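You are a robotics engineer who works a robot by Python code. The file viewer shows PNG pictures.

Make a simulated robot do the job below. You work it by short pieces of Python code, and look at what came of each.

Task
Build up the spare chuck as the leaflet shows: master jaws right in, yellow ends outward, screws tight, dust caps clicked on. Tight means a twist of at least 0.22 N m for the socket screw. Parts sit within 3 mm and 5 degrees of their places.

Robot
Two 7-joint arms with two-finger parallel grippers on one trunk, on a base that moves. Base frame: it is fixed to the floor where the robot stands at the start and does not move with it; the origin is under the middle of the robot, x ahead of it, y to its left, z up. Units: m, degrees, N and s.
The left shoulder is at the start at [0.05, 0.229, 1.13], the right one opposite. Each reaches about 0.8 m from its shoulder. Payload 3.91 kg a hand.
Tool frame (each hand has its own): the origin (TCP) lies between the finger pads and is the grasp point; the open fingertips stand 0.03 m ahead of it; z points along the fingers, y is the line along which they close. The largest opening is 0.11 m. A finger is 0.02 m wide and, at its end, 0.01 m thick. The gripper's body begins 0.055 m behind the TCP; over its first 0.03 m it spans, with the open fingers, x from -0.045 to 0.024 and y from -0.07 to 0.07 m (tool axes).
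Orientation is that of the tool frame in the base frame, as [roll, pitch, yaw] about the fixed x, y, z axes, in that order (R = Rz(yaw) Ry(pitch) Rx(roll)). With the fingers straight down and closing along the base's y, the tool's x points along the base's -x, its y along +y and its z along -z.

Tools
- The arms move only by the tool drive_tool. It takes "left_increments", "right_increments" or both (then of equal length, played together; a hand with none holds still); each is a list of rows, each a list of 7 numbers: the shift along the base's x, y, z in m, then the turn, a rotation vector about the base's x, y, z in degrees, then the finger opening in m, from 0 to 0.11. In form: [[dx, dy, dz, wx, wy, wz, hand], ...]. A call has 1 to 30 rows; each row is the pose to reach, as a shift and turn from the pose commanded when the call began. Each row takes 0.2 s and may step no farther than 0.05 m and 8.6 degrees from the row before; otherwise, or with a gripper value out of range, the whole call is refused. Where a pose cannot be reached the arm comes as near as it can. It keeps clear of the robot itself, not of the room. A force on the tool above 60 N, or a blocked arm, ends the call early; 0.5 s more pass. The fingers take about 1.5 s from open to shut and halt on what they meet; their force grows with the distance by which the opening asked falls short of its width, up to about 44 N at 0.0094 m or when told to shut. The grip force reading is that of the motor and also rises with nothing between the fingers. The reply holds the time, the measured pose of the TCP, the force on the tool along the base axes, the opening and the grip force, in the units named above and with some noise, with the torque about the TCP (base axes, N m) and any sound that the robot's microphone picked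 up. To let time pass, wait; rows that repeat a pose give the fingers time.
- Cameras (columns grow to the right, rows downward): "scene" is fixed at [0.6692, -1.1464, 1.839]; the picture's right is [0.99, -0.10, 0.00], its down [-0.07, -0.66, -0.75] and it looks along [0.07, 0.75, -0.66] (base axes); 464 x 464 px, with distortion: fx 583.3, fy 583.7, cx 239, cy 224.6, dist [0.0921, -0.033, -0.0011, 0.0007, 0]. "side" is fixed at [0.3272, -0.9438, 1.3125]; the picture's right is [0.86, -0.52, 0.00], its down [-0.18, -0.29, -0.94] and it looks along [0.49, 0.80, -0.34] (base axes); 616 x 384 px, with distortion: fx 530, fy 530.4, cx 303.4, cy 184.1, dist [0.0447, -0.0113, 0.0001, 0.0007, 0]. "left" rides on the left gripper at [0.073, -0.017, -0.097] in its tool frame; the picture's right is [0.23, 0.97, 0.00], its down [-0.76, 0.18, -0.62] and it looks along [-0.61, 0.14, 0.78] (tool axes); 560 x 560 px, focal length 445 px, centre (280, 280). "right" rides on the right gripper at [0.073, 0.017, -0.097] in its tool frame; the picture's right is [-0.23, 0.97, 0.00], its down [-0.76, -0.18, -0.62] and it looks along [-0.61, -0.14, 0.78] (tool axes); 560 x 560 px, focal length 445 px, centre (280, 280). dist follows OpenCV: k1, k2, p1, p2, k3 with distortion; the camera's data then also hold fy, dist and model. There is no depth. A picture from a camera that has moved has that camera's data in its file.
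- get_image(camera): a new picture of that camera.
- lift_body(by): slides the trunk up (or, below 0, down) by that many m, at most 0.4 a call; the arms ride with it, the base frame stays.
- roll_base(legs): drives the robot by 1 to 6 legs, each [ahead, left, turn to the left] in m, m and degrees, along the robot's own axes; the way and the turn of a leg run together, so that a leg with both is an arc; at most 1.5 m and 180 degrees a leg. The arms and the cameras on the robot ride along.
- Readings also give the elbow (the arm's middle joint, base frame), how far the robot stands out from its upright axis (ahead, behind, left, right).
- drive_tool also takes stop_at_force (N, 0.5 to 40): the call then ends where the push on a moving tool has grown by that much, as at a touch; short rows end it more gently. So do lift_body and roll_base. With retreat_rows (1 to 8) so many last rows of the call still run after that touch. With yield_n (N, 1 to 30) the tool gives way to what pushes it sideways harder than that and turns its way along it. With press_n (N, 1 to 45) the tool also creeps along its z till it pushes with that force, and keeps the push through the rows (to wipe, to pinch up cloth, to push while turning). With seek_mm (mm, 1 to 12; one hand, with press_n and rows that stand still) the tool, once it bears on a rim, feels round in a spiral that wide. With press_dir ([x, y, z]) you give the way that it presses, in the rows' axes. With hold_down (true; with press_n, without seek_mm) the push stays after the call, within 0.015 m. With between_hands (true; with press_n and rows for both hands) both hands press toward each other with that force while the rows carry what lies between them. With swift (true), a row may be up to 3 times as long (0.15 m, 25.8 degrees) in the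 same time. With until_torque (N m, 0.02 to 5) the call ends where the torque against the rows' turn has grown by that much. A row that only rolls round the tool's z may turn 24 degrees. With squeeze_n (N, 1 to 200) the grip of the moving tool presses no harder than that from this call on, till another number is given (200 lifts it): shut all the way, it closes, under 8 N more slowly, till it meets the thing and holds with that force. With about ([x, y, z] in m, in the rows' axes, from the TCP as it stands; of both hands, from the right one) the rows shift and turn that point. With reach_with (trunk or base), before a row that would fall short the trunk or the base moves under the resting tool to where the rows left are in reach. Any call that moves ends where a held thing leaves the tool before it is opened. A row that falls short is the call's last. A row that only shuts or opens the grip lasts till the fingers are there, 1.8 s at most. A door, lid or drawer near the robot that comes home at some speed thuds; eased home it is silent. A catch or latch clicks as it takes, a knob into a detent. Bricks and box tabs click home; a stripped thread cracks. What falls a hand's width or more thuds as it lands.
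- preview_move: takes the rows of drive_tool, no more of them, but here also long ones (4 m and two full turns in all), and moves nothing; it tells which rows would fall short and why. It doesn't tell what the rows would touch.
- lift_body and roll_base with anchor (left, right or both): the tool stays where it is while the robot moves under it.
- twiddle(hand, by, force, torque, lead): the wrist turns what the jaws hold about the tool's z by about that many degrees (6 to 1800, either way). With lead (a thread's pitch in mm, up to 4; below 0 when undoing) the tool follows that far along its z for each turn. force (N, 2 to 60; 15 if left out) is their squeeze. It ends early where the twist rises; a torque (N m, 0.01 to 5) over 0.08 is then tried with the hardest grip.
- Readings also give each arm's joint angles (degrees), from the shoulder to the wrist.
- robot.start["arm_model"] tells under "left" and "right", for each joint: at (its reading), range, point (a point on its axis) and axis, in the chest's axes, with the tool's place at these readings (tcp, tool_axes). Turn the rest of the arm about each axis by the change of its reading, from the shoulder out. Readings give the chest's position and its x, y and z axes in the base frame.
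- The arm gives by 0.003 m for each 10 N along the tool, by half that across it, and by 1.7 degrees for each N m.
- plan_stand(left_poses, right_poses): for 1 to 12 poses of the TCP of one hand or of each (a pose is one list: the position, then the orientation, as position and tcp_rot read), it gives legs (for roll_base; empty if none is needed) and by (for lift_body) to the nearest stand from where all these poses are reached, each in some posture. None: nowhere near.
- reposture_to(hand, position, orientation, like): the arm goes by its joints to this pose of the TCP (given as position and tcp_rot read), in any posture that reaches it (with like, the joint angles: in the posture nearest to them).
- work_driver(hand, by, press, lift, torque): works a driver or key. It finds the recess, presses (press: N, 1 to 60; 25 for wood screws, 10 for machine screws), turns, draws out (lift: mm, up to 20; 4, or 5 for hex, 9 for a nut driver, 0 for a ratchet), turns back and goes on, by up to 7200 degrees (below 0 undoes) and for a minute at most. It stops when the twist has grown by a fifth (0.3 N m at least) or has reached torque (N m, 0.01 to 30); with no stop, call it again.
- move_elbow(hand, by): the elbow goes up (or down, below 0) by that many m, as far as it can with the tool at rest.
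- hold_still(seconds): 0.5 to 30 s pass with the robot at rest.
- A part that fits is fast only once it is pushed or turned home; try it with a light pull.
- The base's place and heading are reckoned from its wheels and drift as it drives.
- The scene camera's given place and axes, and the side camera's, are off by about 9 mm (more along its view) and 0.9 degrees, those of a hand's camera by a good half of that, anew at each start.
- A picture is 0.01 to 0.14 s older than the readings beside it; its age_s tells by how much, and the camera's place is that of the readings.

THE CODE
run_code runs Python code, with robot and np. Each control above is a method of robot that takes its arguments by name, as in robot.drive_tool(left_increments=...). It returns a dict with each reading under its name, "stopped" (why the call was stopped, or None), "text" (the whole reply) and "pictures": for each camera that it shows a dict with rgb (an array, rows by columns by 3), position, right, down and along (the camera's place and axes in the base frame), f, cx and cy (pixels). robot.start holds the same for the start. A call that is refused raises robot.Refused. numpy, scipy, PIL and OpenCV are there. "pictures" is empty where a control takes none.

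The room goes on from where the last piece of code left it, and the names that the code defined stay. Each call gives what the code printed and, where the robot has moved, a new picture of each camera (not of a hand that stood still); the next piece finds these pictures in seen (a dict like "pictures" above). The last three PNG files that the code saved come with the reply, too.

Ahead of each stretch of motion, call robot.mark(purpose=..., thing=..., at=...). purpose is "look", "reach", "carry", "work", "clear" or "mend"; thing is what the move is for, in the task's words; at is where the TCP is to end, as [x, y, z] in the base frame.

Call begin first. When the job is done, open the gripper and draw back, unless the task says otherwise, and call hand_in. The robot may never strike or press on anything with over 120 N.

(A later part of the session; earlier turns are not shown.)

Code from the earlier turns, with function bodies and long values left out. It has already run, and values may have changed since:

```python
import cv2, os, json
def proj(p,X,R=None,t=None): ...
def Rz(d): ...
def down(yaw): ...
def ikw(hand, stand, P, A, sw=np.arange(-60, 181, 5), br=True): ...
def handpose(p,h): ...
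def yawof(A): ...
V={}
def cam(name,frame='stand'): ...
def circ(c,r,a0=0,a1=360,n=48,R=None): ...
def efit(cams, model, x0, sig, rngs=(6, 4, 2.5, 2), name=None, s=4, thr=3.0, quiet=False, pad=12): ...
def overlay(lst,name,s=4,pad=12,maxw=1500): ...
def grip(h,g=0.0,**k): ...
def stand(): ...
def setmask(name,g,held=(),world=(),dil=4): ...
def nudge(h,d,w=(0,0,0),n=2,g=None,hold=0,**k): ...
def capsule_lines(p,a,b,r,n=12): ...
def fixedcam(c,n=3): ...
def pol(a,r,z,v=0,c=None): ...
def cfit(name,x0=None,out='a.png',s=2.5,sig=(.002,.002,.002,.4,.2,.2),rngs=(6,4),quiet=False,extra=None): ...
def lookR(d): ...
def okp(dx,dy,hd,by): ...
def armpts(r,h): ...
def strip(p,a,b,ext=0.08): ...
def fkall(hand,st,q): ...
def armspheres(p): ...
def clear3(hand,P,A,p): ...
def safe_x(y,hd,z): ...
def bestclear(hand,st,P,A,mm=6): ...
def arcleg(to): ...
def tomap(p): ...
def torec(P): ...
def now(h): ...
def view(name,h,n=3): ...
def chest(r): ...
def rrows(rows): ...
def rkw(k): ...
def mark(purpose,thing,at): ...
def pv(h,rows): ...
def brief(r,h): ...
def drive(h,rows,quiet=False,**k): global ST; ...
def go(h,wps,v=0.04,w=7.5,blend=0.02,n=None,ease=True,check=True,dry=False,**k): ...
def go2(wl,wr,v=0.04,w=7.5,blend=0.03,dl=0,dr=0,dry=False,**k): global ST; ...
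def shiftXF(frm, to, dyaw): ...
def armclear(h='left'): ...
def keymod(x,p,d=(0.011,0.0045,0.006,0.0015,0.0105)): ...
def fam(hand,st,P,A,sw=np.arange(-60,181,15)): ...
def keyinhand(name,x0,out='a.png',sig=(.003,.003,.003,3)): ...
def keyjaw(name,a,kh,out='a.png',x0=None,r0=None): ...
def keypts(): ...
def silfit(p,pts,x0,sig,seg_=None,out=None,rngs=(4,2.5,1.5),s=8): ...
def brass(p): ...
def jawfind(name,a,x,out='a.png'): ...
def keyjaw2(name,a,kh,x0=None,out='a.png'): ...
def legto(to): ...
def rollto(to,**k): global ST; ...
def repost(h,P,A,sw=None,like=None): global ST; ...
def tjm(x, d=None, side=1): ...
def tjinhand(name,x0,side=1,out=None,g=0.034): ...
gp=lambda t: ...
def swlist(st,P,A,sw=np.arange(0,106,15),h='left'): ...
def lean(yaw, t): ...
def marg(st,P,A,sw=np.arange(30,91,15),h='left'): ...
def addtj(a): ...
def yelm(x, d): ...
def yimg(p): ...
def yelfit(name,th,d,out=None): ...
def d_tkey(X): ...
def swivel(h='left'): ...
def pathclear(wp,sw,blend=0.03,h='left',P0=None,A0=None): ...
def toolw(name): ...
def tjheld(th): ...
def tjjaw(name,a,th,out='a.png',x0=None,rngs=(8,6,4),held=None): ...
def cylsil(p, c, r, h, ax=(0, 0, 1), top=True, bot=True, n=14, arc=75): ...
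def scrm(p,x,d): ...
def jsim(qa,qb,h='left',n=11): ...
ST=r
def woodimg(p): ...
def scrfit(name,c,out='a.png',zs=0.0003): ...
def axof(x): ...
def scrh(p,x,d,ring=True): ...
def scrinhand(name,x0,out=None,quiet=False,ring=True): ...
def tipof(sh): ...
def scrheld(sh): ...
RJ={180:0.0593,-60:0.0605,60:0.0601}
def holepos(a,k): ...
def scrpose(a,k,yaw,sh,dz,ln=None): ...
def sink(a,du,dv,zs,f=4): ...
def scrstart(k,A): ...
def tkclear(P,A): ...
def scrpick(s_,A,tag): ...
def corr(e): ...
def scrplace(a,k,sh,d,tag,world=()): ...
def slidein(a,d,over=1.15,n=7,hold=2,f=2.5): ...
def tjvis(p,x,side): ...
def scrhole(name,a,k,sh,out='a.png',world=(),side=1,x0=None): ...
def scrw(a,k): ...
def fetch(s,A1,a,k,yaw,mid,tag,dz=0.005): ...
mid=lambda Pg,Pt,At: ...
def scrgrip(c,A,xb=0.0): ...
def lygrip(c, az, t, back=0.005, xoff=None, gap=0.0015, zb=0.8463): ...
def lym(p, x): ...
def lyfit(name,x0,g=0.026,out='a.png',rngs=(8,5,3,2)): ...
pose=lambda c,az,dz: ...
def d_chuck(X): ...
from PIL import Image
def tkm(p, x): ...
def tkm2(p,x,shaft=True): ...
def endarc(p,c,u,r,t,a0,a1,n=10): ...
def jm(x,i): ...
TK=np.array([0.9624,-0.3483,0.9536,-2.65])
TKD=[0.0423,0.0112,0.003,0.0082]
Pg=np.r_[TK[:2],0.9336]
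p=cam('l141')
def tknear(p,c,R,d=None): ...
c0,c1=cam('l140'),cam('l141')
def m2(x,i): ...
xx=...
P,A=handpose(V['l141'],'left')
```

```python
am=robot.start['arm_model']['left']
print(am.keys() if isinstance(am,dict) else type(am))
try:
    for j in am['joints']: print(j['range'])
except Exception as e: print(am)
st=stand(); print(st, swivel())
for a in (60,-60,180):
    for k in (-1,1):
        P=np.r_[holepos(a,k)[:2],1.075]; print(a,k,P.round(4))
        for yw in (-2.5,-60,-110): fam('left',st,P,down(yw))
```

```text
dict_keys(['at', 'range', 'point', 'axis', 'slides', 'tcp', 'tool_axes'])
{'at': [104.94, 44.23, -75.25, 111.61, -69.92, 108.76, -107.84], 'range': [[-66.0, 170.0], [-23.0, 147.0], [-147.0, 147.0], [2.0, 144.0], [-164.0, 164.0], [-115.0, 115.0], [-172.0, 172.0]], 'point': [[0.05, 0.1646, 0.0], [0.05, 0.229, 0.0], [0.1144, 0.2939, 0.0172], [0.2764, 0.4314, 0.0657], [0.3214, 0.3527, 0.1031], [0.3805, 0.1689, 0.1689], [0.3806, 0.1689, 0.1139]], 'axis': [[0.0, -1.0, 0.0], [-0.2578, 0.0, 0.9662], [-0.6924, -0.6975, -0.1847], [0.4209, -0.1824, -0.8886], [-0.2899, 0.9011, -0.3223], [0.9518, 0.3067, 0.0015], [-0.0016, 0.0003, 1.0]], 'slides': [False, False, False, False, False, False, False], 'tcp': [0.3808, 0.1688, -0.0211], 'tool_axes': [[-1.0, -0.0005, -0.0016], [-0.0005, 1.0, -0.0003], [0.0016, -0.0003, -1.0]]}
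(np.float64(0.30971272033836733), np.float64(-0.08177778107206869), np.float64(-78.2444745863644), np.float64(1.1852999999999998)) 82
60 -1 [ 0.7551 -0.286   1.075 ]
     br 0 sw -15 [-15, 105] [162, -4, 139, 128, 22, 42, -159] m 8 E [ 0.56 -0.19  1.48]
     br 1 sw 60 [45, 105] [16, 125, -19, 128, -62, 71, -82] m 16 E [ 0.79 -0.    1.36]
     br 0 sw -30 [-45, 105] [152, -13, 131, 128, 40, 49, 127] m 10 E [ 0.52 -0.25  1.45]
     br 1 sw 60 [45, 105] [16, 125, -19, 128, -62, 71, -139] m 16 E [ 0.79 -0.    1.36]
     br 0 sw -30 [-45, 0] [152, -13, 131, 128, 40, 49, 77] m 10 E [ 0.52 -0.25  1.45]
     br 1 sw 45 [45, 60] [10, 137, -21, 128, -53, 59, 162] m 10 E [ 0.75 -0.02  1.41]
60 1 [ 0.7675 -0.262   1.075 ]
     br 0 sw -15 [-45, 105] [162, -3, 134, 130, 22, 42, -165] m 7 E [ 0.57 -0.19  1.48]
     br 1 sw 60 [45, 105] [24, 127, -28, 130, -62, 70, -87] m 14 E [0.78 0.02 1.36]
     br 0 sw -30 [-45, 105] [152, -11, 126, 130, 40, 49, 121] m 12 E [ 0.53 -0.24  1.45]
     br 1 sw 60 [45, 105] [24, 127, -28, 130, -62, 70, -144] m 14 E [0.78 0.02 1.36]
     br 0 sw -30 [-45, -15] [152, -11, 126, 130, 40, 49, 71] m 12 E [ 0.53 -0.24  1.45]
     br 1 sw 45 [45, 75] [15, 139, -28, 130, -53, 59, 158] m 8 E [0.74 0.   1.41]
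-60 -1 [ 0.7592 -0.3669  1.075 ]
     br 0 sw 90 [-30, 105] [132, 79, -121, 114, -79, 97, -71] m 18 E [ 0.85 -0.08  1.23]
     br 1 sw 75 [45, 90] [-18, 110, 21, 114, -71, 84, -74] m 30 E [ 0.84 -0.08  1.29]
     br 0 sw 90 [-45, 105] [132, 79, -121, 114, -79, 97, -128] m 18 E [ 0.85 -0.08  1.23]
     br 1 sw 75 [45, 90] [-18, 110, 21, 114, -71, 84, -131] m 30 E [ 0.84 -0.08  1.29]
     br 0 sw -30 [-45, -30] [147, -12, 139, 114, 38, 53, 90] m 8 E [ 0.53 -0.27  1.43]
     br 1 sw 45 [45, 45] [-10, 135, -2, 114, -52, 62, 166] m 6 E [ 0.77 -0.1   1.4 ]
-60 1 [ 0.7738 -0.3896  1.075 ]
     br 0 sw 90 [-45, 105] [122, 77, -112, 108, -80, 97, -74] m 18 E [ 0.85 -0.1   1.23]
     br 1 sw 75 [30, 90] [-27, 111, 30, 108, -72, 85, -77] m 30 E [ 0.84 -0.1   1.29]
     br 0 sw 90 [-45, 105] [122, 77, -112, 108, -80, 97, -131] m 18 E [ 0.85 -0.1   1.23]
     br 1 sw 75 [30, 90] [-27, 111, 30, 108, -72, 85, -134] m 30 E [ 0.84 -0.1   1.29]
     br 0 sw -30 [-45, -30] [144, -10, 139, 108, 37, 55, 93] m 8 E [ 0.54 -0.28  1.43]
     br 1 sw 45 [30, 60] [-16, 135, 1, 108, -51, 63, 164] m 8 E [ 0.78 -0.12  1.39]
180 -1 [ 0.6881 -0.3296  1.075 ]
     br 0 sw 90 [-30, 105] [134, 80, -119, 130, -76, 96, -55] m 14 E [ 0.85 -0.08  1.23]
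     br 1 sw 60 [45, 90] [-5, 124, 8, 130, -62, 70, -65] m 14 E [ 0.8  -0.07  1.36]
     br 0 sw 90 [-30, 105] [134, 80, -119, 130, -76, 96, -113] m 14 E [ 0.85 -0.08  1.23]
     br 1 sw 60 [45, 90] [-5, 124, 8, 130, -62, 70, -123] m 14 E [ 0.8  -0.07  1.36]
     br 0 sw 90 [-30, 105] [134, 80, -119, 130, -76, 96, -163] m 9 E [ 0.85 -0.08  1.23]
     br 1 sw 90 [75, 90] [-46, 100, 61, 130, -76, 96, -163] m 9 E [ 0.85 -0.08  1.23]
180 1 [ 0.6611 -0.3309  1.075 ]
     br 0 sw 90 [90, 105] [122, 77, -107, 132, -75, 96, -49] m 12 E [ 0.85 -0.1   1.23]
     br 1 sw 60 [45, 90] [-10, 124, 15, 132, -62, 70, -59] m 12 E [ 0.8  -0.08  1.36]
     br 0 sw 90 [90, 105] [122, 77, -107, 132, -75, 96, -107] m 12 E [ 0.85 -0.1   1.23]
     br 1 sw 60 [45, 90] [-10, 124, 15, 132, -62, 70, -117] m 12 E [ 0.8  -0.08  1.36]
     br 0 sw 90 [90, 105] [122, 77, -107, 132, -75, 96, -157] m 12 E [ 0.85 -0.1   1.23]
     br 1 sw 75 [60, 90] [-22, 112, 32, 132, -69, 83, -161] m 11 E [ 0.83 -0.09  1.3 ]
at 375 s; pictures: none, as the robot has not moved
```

```python
print(ST['text'])
for z in (1.185,1.22,1.26,1.30):
    st2=(st[0],st[1],st[2],z); print('z',z)
    for a,k in ((60,1),(-60,1),(180,-1),(180,1)):
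        P=np.r_[holepos(a,k)[:2],1.075]; print('  ',a,k)
        for s_,q,E,W,S,m in ikw('left',st2,P,down(-2.5),[60,75,90],br=False):
            if q[5]>0: print('     ',s_,q.round(0).astype(int).tolist(),round(m),E.round(2))
```

```text
time: 374.8
left_position: [0.9706, -0.3244, 0.936]
left_tcp_rot: [-179.7, 0.2, -179.9]
left_wrist_force: [-0.1, 0.4, 0.4]
left_mean force: [-0.34, -0.13, -0.3]
left_wrist_torque: [-0.04, 0.0, 0.02]
left_grip_width: 0.021
left_gripper_force: 43.8
left_joint angles: [80.5, 84.2, -90.6, 78.2, -89.0, 79.6, -110.2]
left_elbow: [0.8475, -0.0526, 1.1798]
right_position: [0.0515, -0.5, 1.1307]
right_tcp_rot: [-179.9, 0.0, -45.4]
right_wrist_force: [-0.2, -0.1, 0.0]
right_mean force: [0.03, -0.01, 0.3]
right_wrist_torque: [-0.02, 0.02, 0.01]
right_grip_width: 0.0408
right_gripper_force: 0.1
right_joint angles: [116.3, 79.3, -91.2, 120.2, -72.6, 108.6, 13.3]
right_elbow: [-0.181, -0.333, 1.2204]
left joints allow a turn about the tool's z of: [60.0, -280.0]
trunk travel left (down, up): [-0.406, 0.097]
robot x, y, heading: [0.3007, -0.0888, -75.9]
stands out: [0.453, 0.295, 0.634, 0.592]
chest position: [0.3058, -0.0869, 1.1853]
chest axes: [[0.2465, -0.9691, 0.0], [0.9691, 0.2465, 0.0], [0.0, 0.0, 1.0]]
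z 1.185
   60 1
      60 [24, 127, -28, 129, -62, 70, -87] 15 [0.78 0.02 1.36]
      75 [37, 116, -32, 129, -70, 83, -81] 15 [0.81 0.03 1.29]
      90 [62, 105, -49, 129, -76, 96, -77] 15 [0.83 0.03 1.23]
   -60 1
      90 [122, 77, -112, 108, -80, 97, -74] 18 [ 0.85 -0.1   1.23]
      60 [-18, 123, 12, 108, -62, 73, -82] 24 [ 0.81 -0.1   1.34]
      75 [-27, 112, 30, 108, -72, 85, -77] 30 [ 0.84 -0.1   1.29]
      90 [-58, 103, 68, 108, -80, 97, -74] 8 [ 0.85 -0.1   1.23]
   180 -1
      90 [134, 80, -119, 130, -76, 96, -56] 14 [ 0.85 -0.08  1.23]
      60 [-5, 124, 8, 130, -62, 70, -65] 14 [ 0.8  -0.07  1.36]
      75 [-13, 111, 22, 130, -70, 83, -60] 14 [ 0.83 -0.07  1.29]
      90 [-46, 100, 61, 130, -76, 96, -56] 14 [ 0.85 -0.08  1.23]
   180 1
      90 [122, 77, -107, 132, -75, 96, -49] 12 [ 0.85 -0.1   1.23]
      60 [-10, 124, 15, 132, -62, 70, -59] 12 [ 0.8  -0.08  1.36]
      75 [-22, 112, 32, 132, -69, 83, -53] 12 [ 0.83 -0.09  1.3 ]
      90 [-58, 103, 73, 132, -75, 96, -49] 8 [ 0.85 -0.1   1.23]
z 1.22
   60 1
      60 [23, 124, -32, 131, -69, 67, -83] 13 [0.79 0.02 1.38]
      75 [39, 113, -40, 131, -76, 80, -79] 13 [0.82 0.03 1.31]
      90 [74, 104, -66, 131, -82, 93, -76] 13 [0.83 0.03 1.24]
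   -60 1
      90 [110, 78, -104, 109, -84, 94, -73] 21 [ 0.85 -0.1   1.24]
      60 [-23, 121, 13, 109, -66, 70, -80] 26 [ 0.82 -0.11  1.36]
      75 [-33, 109, 31, 109, -76, 82, -75] 33 [ 0.84 -0.1   1.3 ]
   180 -1
      90 [119, 82, -110, 131, -82, 93, -55] 13 [ 0.85 -0.08  1.24]
      60 [-11, 121, 7, 131, -69, 67, -62] 13 [ 0.81 -0.08  1.38]
      75 [-19, 108, 21, 131, -76, 80, -58] 13 [ 0.84 -0.07  1.31]
      90 [-61, 98, 70, 131, -82, 93, -55] 5 [ 0.85 -0.08  1.24]
   180 1
      90 [110, 78, -101, 134, -81, 93, -49] 10 [ 0.85 -0.1   1.24]
      60 [-16, 122, 15, 134, -69, 66, -56] 10 [ 0.81 -0.1   1.38]
      75 [-29, 110, 32, 134, -76, 80, -52] 10 [ 0.84 -0.09  1.31]
z 1.26
   60 1
      60 [20, 119, -36, 132, -77, 63, -80] 12 [0.81 0.   1.4 ]
      75 [43, 109, -50, 132, -83, 77, -77] 12 [0.83 0.03 1.33]
      90 [88, 104, -87, 132, -89, 90, -76] 12 [0.83 0.03 1.26]
   -60 1
      75 [137, 73, -144, 110, -81, 78, -74] 3 [ 0.85 -0.1   1.32]
      90 [92, 79, -92, 110, -89, 90, -73] 25 [ 0.85 -0.1   1.26]
      60 [-29, 118, 14, 110, -72, 66, -77] 29 [ 0.83 -0.12  1.38]
      75 [-43, 107, 36, 110, -81, 78, -74] 23 [ 0.85 -0.1   1.32]
   180 -1
      90 [93, 83, -93, 132, -89, 90, -55] 12 [ 0.85 -0.08  1.26]
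      60 [-19, 119, 8, 132, -77, 63, -59] 12 [ 0.82 -0.1   1.4 ]
      75 [-29, 106, 24, 132, -83, 77, -56] 12 [ 0.85 -0.08  1.33]
   180 1
      75 [141, 72, -145, 134, -84, 76, -50] 2 [ 0.85 -0.1   1.33]
      90 [92, 79, -91, 134, -89, 90, -49] 10 [ 0.85 -0.1   1.26]
      60 [-25, 121, 16, 134, -77, 63, -52] 10 [ 0.82 -0.11  1.4 ]
      75 [-39, 108, 35, 134, -84, 76, -50] 10 [ 0.85 -0.1   1.33]
z 1.3
   60 1
      60 [17, 114, -39, 131, -85, 60, -76] 13 [ 0.82 -0.01  1.41]
      75 [48, 105, -62, 131, -91, 74, -75] 13 [0.83 0.02 1.35]
      90 [103, 104, -109, 131, -96, 87, -76] 13 [0.83 0.03 1.28]
   -60 1
      75 [125, 74, -137, 110, -86, 75, -73] 10 [ 0.85 -0.11  1.34]
      90 [74, 79, -79, 110, -94, 87, -73] 28 [ 0.85 -0.1   1.28]
      60 [-38, 116, 18, 110, -77, 62, -75] 28 [ 0.83 -0.13  1.4 ]
      75 [-55, 106, 43, 110, -86, 75, -73] 11 [ 0.85 -0.11  1.34]
   180 -1
      90 [67, 82, -73, 132, -96, 87, -55] 12 [ 0.85 -0.08  1.28]
      60 [-29, 117, 11, 132, -85, 60, -55] 12 [ 0.83 -0.11  1.42]
      75 [-42, 104, 30, 132, -91, 74, -54] 12 [ 0.85 -0.09  1.35]
   180 1
      75 [128, 73, -140, 134, -92, 73, -48] 7 [ 0.85 -0.11  1.35]
      90 [74, 78, -81, 134, -97, 87, -49] 10 [ 0.85 -0.1   1.28]
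      60 [-35, 119, 18, 134, -86, 59, -48] 10 [ 0.83 -0.13  1.42]
      75 [-52, 107, 40, 134, -92, 73, -48] 10 [ 0.85 -0.11  1.35]
at 375 s; pictures: none, as the robot has not moved
```

```python
p=cam('l142')
hx=efit([p],lambda x,i:[circ(np.r_[x[:2],0.8463],x[2],110,235,12)],[0.9630,-0.3478,0.005],[.001,.001,.0002],rngs=(3,2,1.5),name='b.png',s=14,pad=14)
P,A=handpose(V['l142'],'left'); print('hole in tool',A.T@(np.r_[hx[:2],0.8463]-P)*1000,P,A[:,2])
KH=np.r_[hx[:2],0.8463]; KP,KA=P.copy(),A.copy()
mark('carry','T-handle hex key',np.r_[holepos(-60,1)[:2],1.085])
r=robot.lift_body(by=0.075); ST=r; brief(r,'left'); print(stand())
view('l143','left')
Image.fromarray(V['l143']['rgb']).crop((200,60,420,280)).resize((1100,1100),Image.BICUBIC).save('a.png')
```

```text
efit [0.96409, -0.34677, 0.00493] sd [0.00024, 0.00016, 0.00018] n 12 med 0.08 in1 1.00
hole in tool [ 1.0022  1.0502 88.0731] [ 0.9648 -0.3475  0.9344] [ 0.0033 -0.0046 -1.    ]
376.3 left pos [ 0.9638 -0.3487  1.009 ] F [-0.2 -1.2 -0.2] T [ 0.    0.   -0.01] grip 0.021 44.1 q [82, 84, -92, 78, -89, 80, -110]
(np.float64(0.3100113856414146), np.float64(-0.08409312101185196), np.float64(-78.2444745863644), np.float64(1.2588999999999997))
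at 376 s; pictures: scene, right, left, side, b.png, a.png
```

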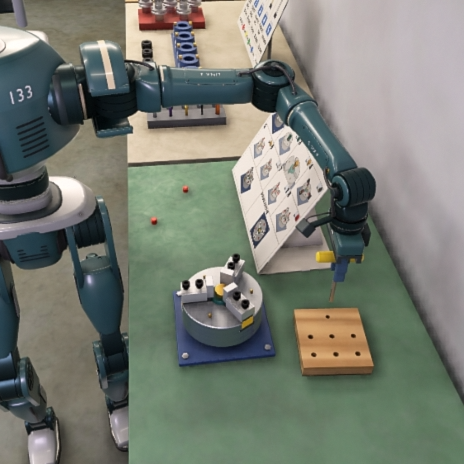

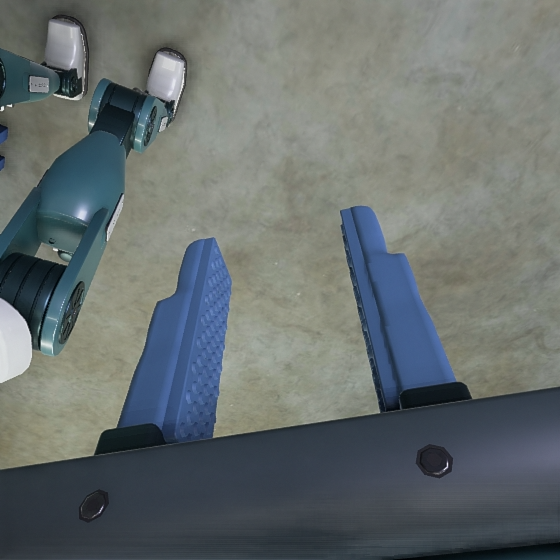

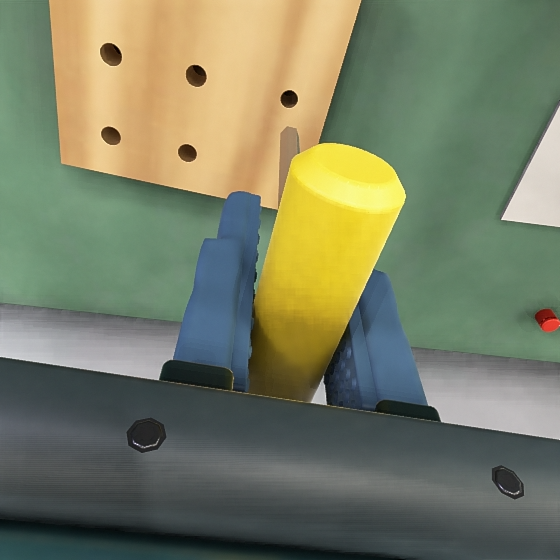

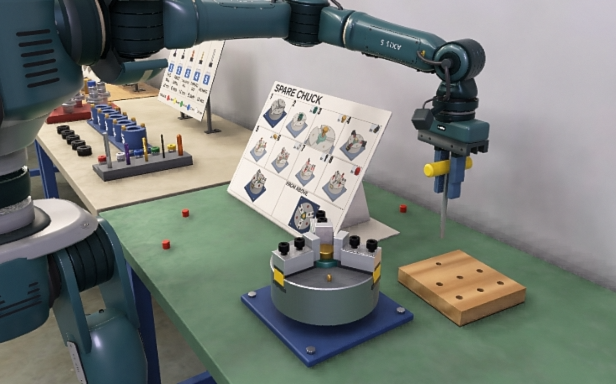

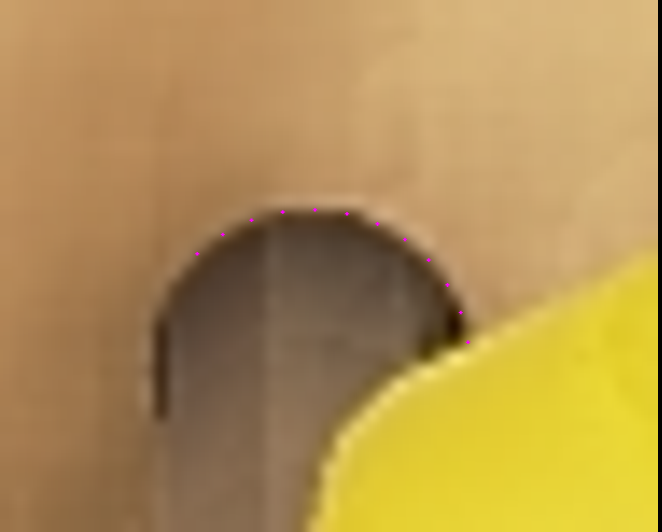

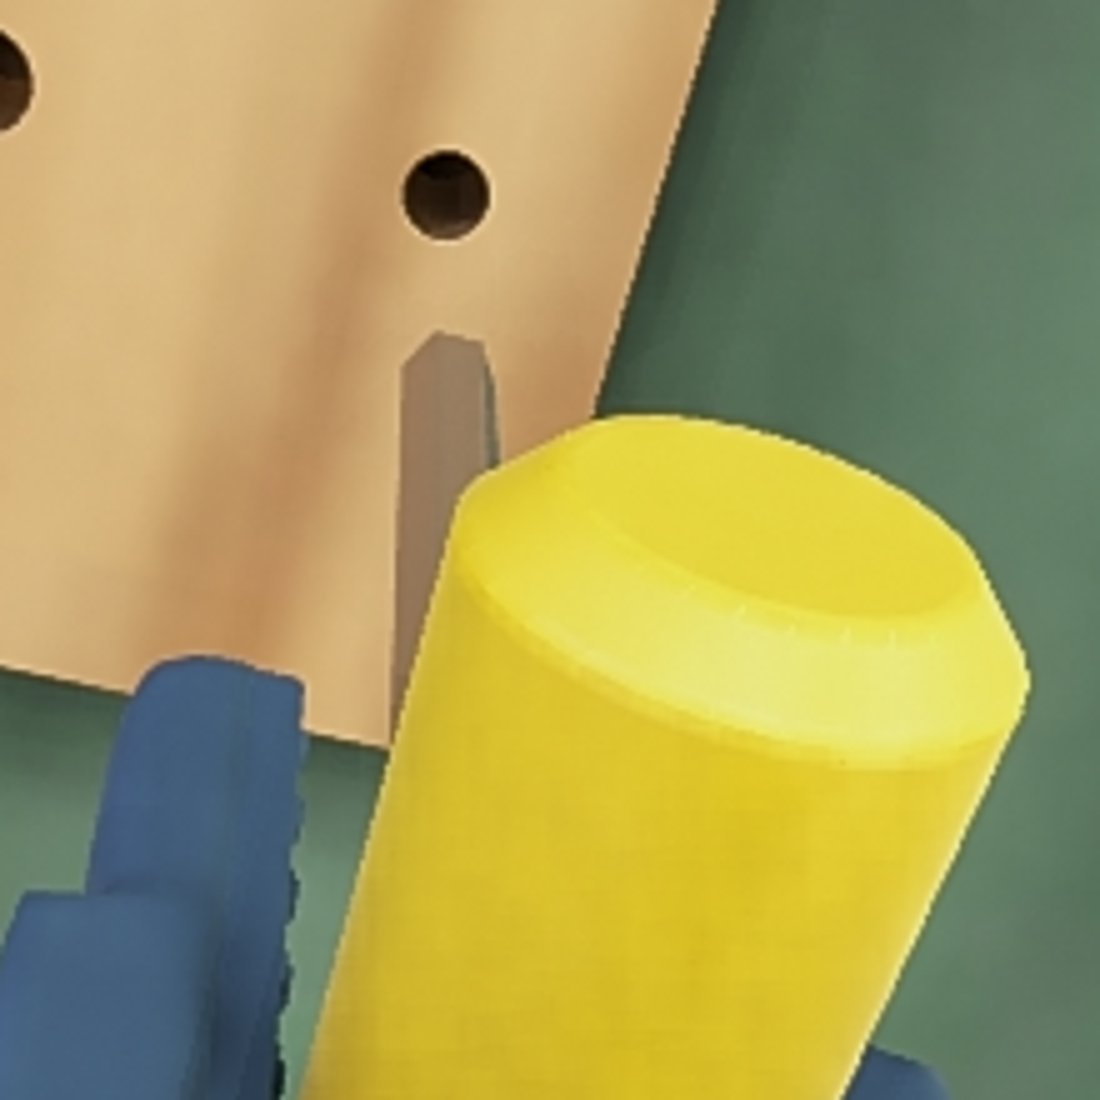

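```python
sd_=fixedcam('side',10); sc_=fixedcam('scene',10)
P,A=handpose(V['l143'],'left'); print(P,A[:,2])
def keym(p,P,A,hz=-0.0177,L=0.111,tip=(0.001,0.001),rs=0.0044):
    c=P+A@[0,0,hz]; u=A[:,0]; T=P+A@[tip[0],tip[1],L]
    Ls=capsule_lines(p,c-0.042*u,c+0.042*u,0.011,12)+capsule_lines(p,P+A@[0,0,0.035],T,rs,12); Ls.append(circ(T,0.0035,n=10)); return Ls
overlay([(q,keym(q,P,A)) for q in [sd_,sc_]],'b.png',s=10,pad=12,maxw=2000)
tc=cam('l143','tool')
overlay([(tc,[circ([0.001,0.001,L],0.0036,n=20) for L in (0.111,)]+capsule_lines(tc,[0,0,0.03],[0.001,0.001,0.111],0.0044))],'a.png',s=12,pad=12)
```

```text
[ 0.9643 -0.3482  1.0083] [ 0.0029 -0.0028 -1.    ]
at 376 s; pictures: b.png, a.png
```

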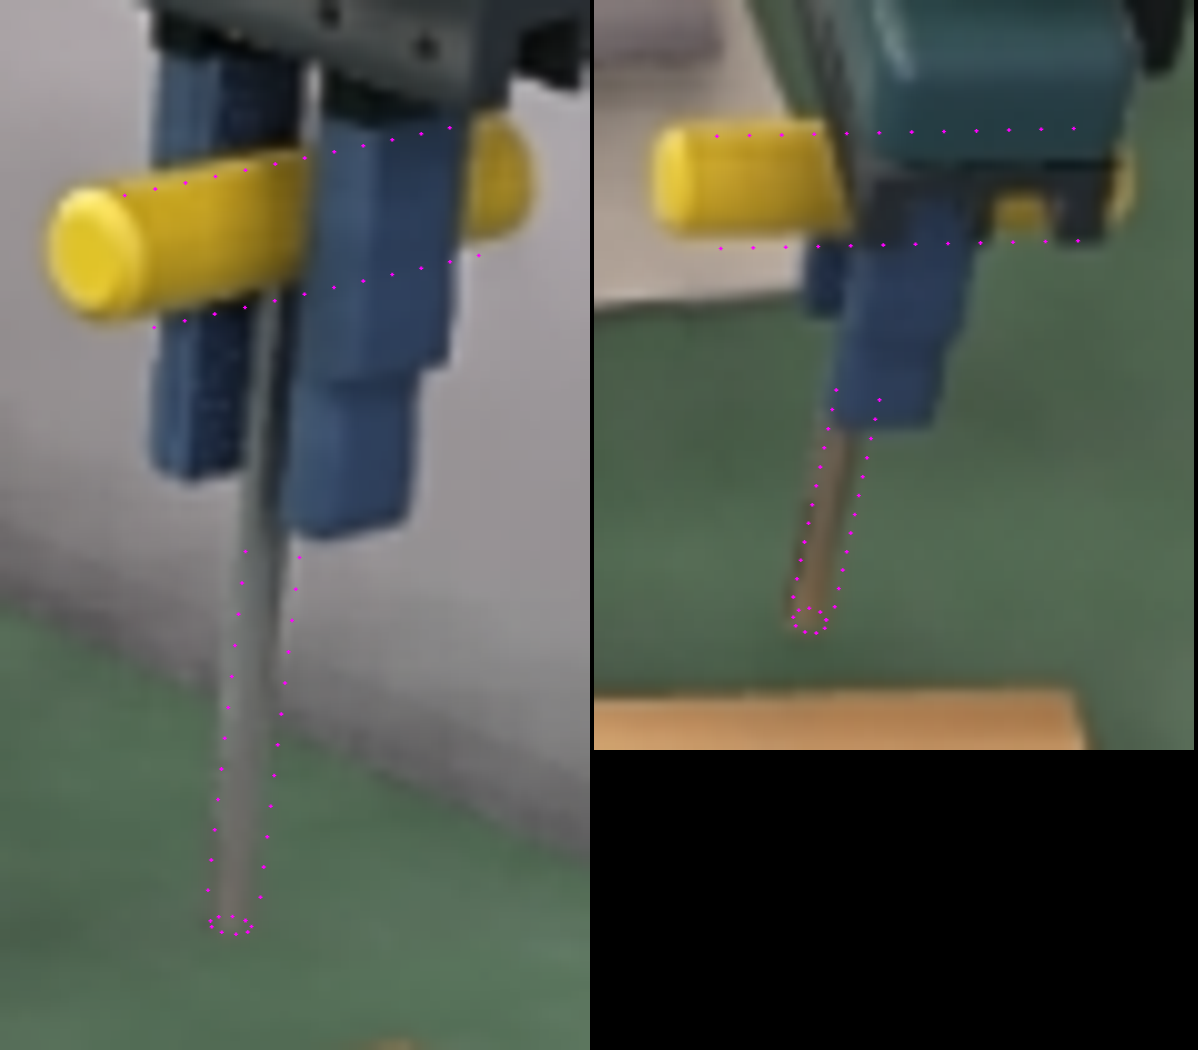

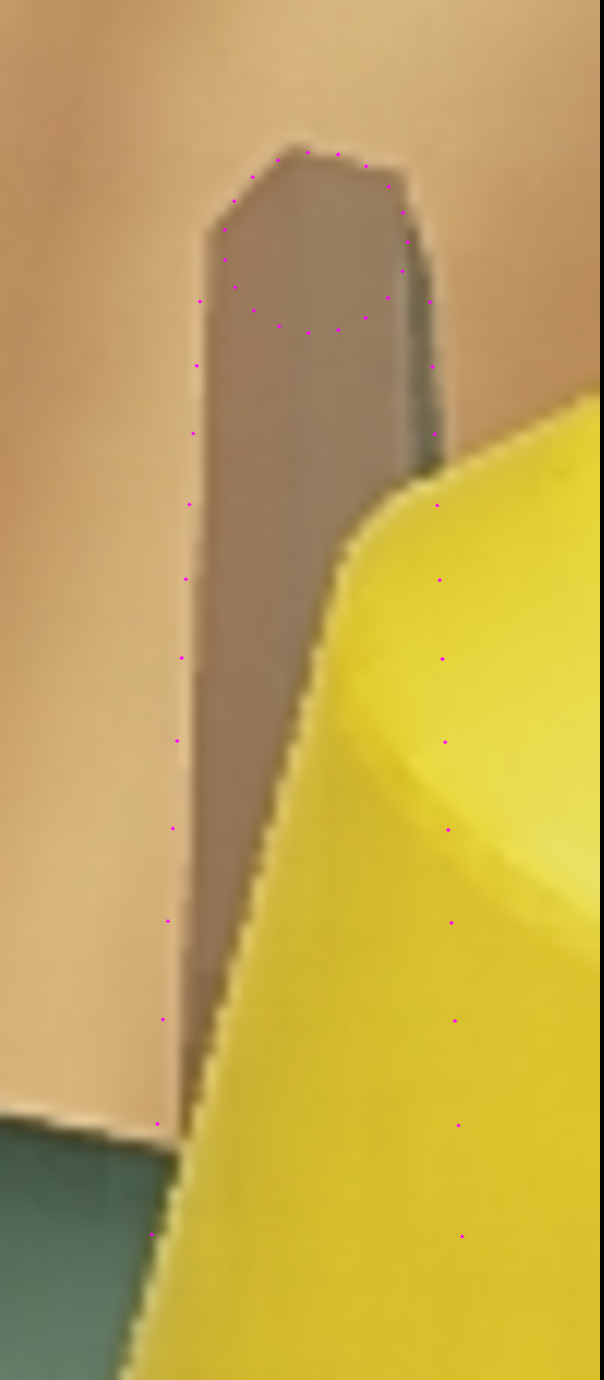

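```python
KT=np.array([0.0003,0.0014,0.1123]); KAX=np.array([0.0,0.0108,1.0]); KAX/=np.linalg.norm(KAX)
def keypose(a,k,yaw,gap,htop=0.957):
    A=down(yaw); return np.r_[holepos(a,k)[:2],htop+gap]-A@KT,A
P1,A1=keypose(-60,1,87.5,0.010)
mark('carry','T-handle hex key',P1)
r=go('left',[(np.array([0.90,-0.362,1.092]),down(35),0.0),(P1+[0.02,0.003,0.008],down(80),0.0),(P1,A1,0.0)],v=0.035,blend=0.03)
view('l144','left')
Image.fromarray(V['l144']['rgb']).resize((1120,1120),Image.BICUBIC).save('a.png')
```

```text
379.4 left pos [ 0.7746 -0.3901  1.0814] F [ 0.7 -1.1 -0.9] T [0.   0.   0.01] grip 0.021 44.2 q [85, 79, -82, 110, -90, 93, 16]
  cam-tcp [ 0.7758 -0.3906  1.0799] yaw 87.30 z-axis [-0.0031  0.0005 -1.    ]
at 379 s; pictures: scene, left, side, a.png
```

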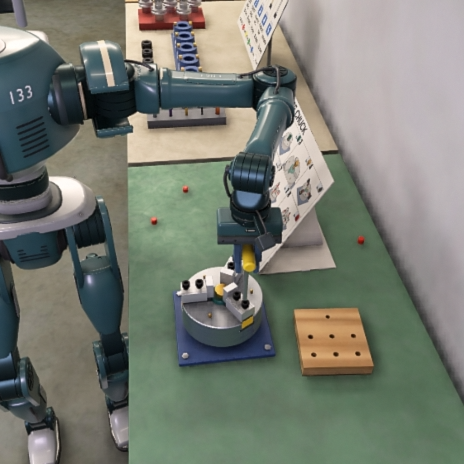

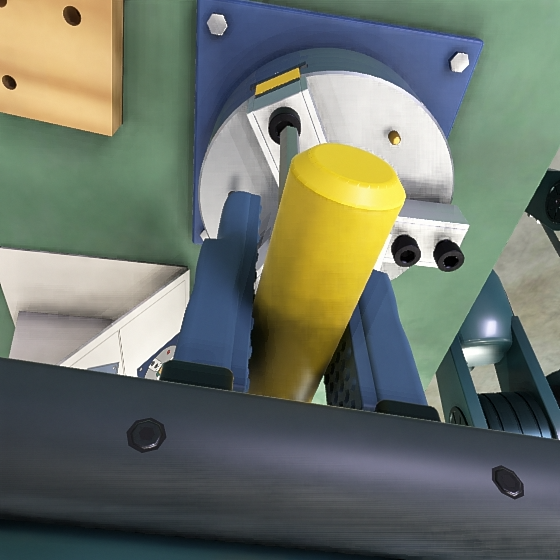

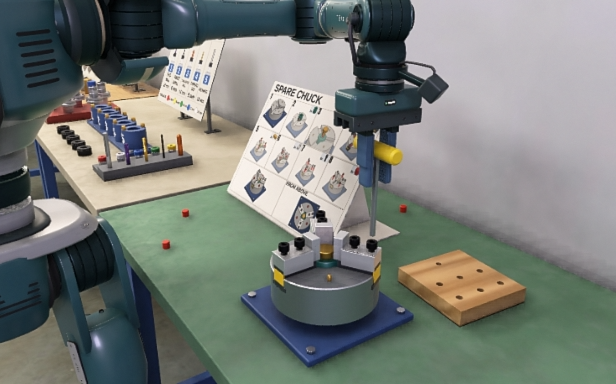

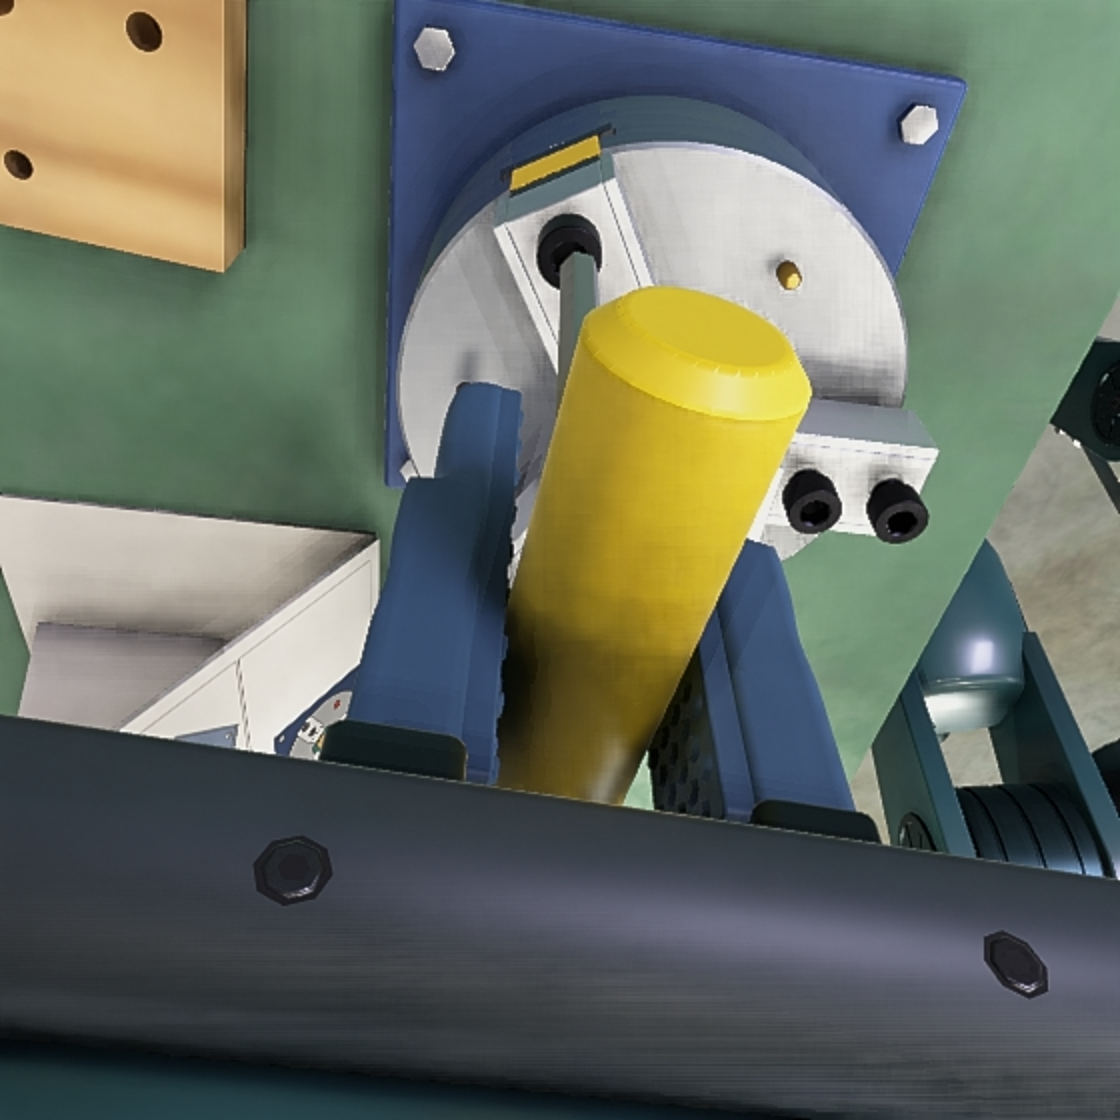

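```python
def keyheld():
    a=np.radians(np.arange(0,360,20)); H=np.vstack([np.c_[np.full(18,s*0.045),0.0115*np.cos(a),-0.0177+0.0115*np.sin(a)] for s in(-1,1)])
    S=np.vstack([np.c_[c[0]+0.0046*np.cos(a),c[1]+0.0046*np.sin(a),np.full(18,c[2])] for c in([0,0,-0.01],KT)])
    return [H,S]
HT={(a,k):0.0466 for a in(60,-60,180) for k in(-1,1)}   # head top over the chuck face
def headm(p,c,h=0.010):
    w=np.array(p['position'])-c; az=np.degrees(np.arctan2(w[1],w[0]))
    return [circ(c,0.008,az+95,az+265,18),circ(c-[0,0,h],0.008,az-85,az+85,18)]
def keyhead(name,a,k,out='a.png',outc='b.png',x0=None,rngs=(10,6,4)):
    setmask(name,0.021,keyheld(),[scrw(*q) for q in HT],dil=3)
    x=cfit(name,x0,out=outc,s=2,rngs=rngs,sig=(.004,.004,.002,.5,.1,.1))
    setmask(name,0.021,keyheld(),dil=2); p=cam(name)
    c0=pol(a,RJ[a]+k*0.0135,x[2]+HT[(a,k)],c=x)
    c=efit([p],lambda y,i:headm(p,y),c0,[.001,.001,0],rngs=(4,3,2),name=out,s=12,quiet=False)
    P,A=handpose(V[name],'left'); T=P+A@KT
    print('head r,v',(Rz(x[3]+a).T@(c-x[:3])*1000).round(2),'| tip-head map',((T-c)*1000).round(2),'tool',(A.T@(T-c)*1000).round(2),'key lean',np.degrees((A@KAX)[:2]).round(2))
    return T-c,x,c
d,x,c=keyhead('l144',-60,1)
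```

```text
efit [0.73568, -0.32507, 0.90714, 1.80704, 0.04263, 0.01014] sd [0.00012, 0.00011, 0.00046, 0.10254, 0.07183, 0.06791] n 100 med 0.22 in1 0.92
efit [0.77588, -0.38789, 0.95374] sd [0.00011, 0.00011, 0.0] n 24 med 0.09 in1 1.00
head r,v [74.57  1.05 46.6 ] | tip-head map [-1.8  -2.93 13.85] tool [  3.     1.7  -13.84] key lean [-0.79  0.06]
at 379 s; pictures: b.png, a.png
```

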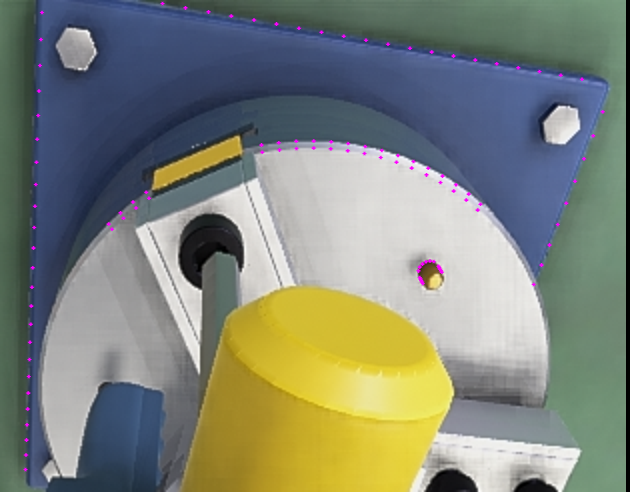

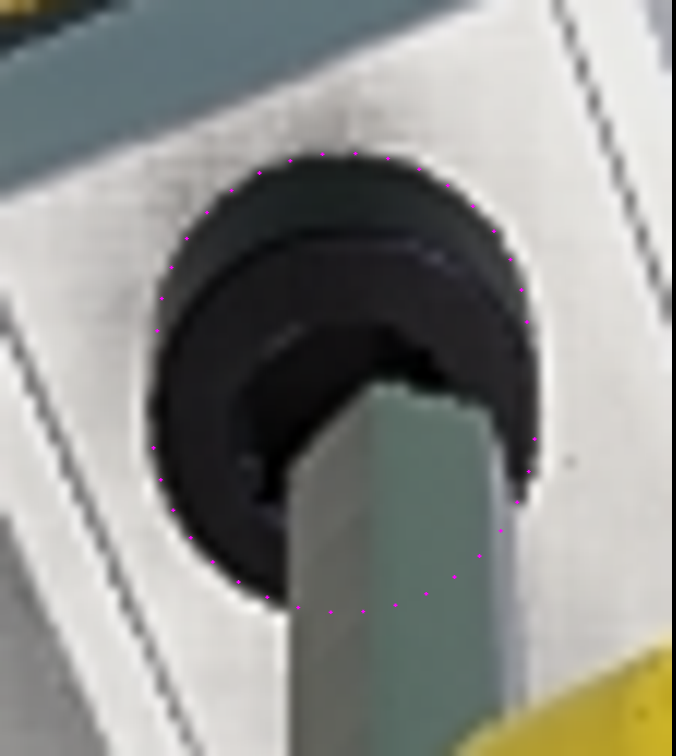

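```python
def fixchk(name,c,out='a.png',hw=22,s=16):
    P,A=handpose(V[name],'left'); T=P+A@KT; ims=[]
    for cn in('side','scene'):
        q=fixedcam(cn,10); V['fx_'+cn]=q
        uv=proj(q,(T+c)/2)[0]; u0,v0=int(uv[0])-hw,int(uv[1])-hw
        im=np.array(Image.fromarray(q['rgb']).crop((u0,v0,u0+2*hw,v0+2*hw)).resize((2*hw*s,2*hw*s),Image.BICUBIC)).astype(float)
        im=(255*(im/255)**0.7).astype(np.uint8).copy()
        Ls=capsule_lines(q,T-A@KAX*0.04,T,0.0043,10)+[circ(T,0.004,n=12)]+cylsil(q,c,0.008,0.010,arc=60)
        for u in proj(q,np.vstack(Ls)): cv2.circle(im,(int((u[0]-u0)*s),int((u[1]-v0)*s)),2,(255,0,255),-1)
        ims.append(im)
    Image.fromarray(np.hstack(ims)).save(out)
fixchk('l144',c)
```

```text
at 379 s; pictures: a.png
```

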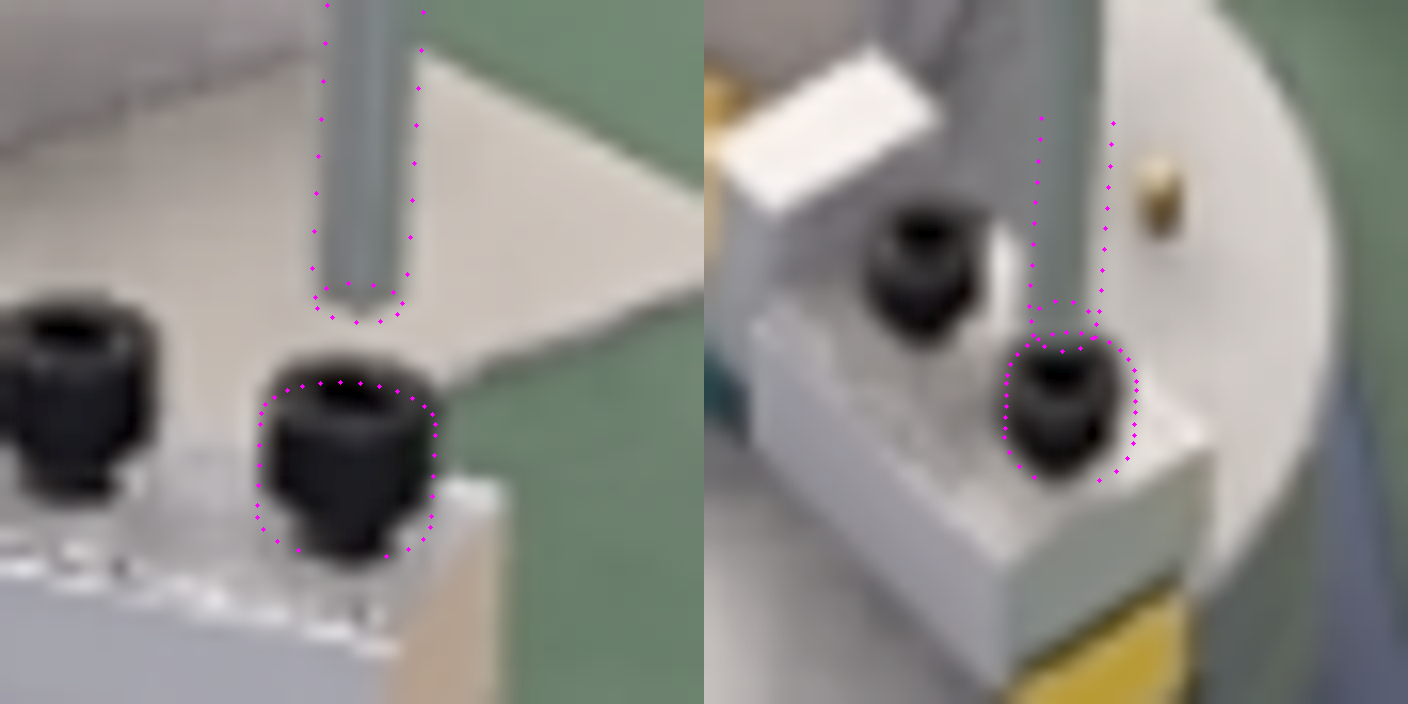

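```python
P,A=now('left'); dd=np.array([0.0016,0.0024,-0.006])
mark('reach','socket screw',P+dd)
nudge('left',dd,n=2)
view('l145','left'); d,x,c=keyhead('l145',-60,1,x0=x); fixchk('l145',c,'c.png')
```

```text
380.2 left pos [ 0.776  -0.3879  1.0748] F [-1.3  0.2 -0.5] T [ 0.    0.01 -0.01] grip 0.021 44.0 q [84, 80, -83, 110, -90, 92, 16]
efit [0.73439, -0.32522, 0.90817, 1.95856, -0.01852, 0.01849] sd [0.00011, 0.00011, 0.00049, 0.11953, 0.07654, 0.07059] n 96 med 0.22 in1 0.97
efit [0.7747, -0.38795, 0.95477] sd [0.0001, 0.00011, 0.0] n 26 med 0.14 in1 1.00
head r,v [74.56  1.   46.6 ] | tip-head map [-0.33  0.32  8.03] tool [-0.31  0.37 -8.03] key lean [-0.83  0.06]
at 380 s; pictures: scene, left, side, b.png, a.png, c.png
```

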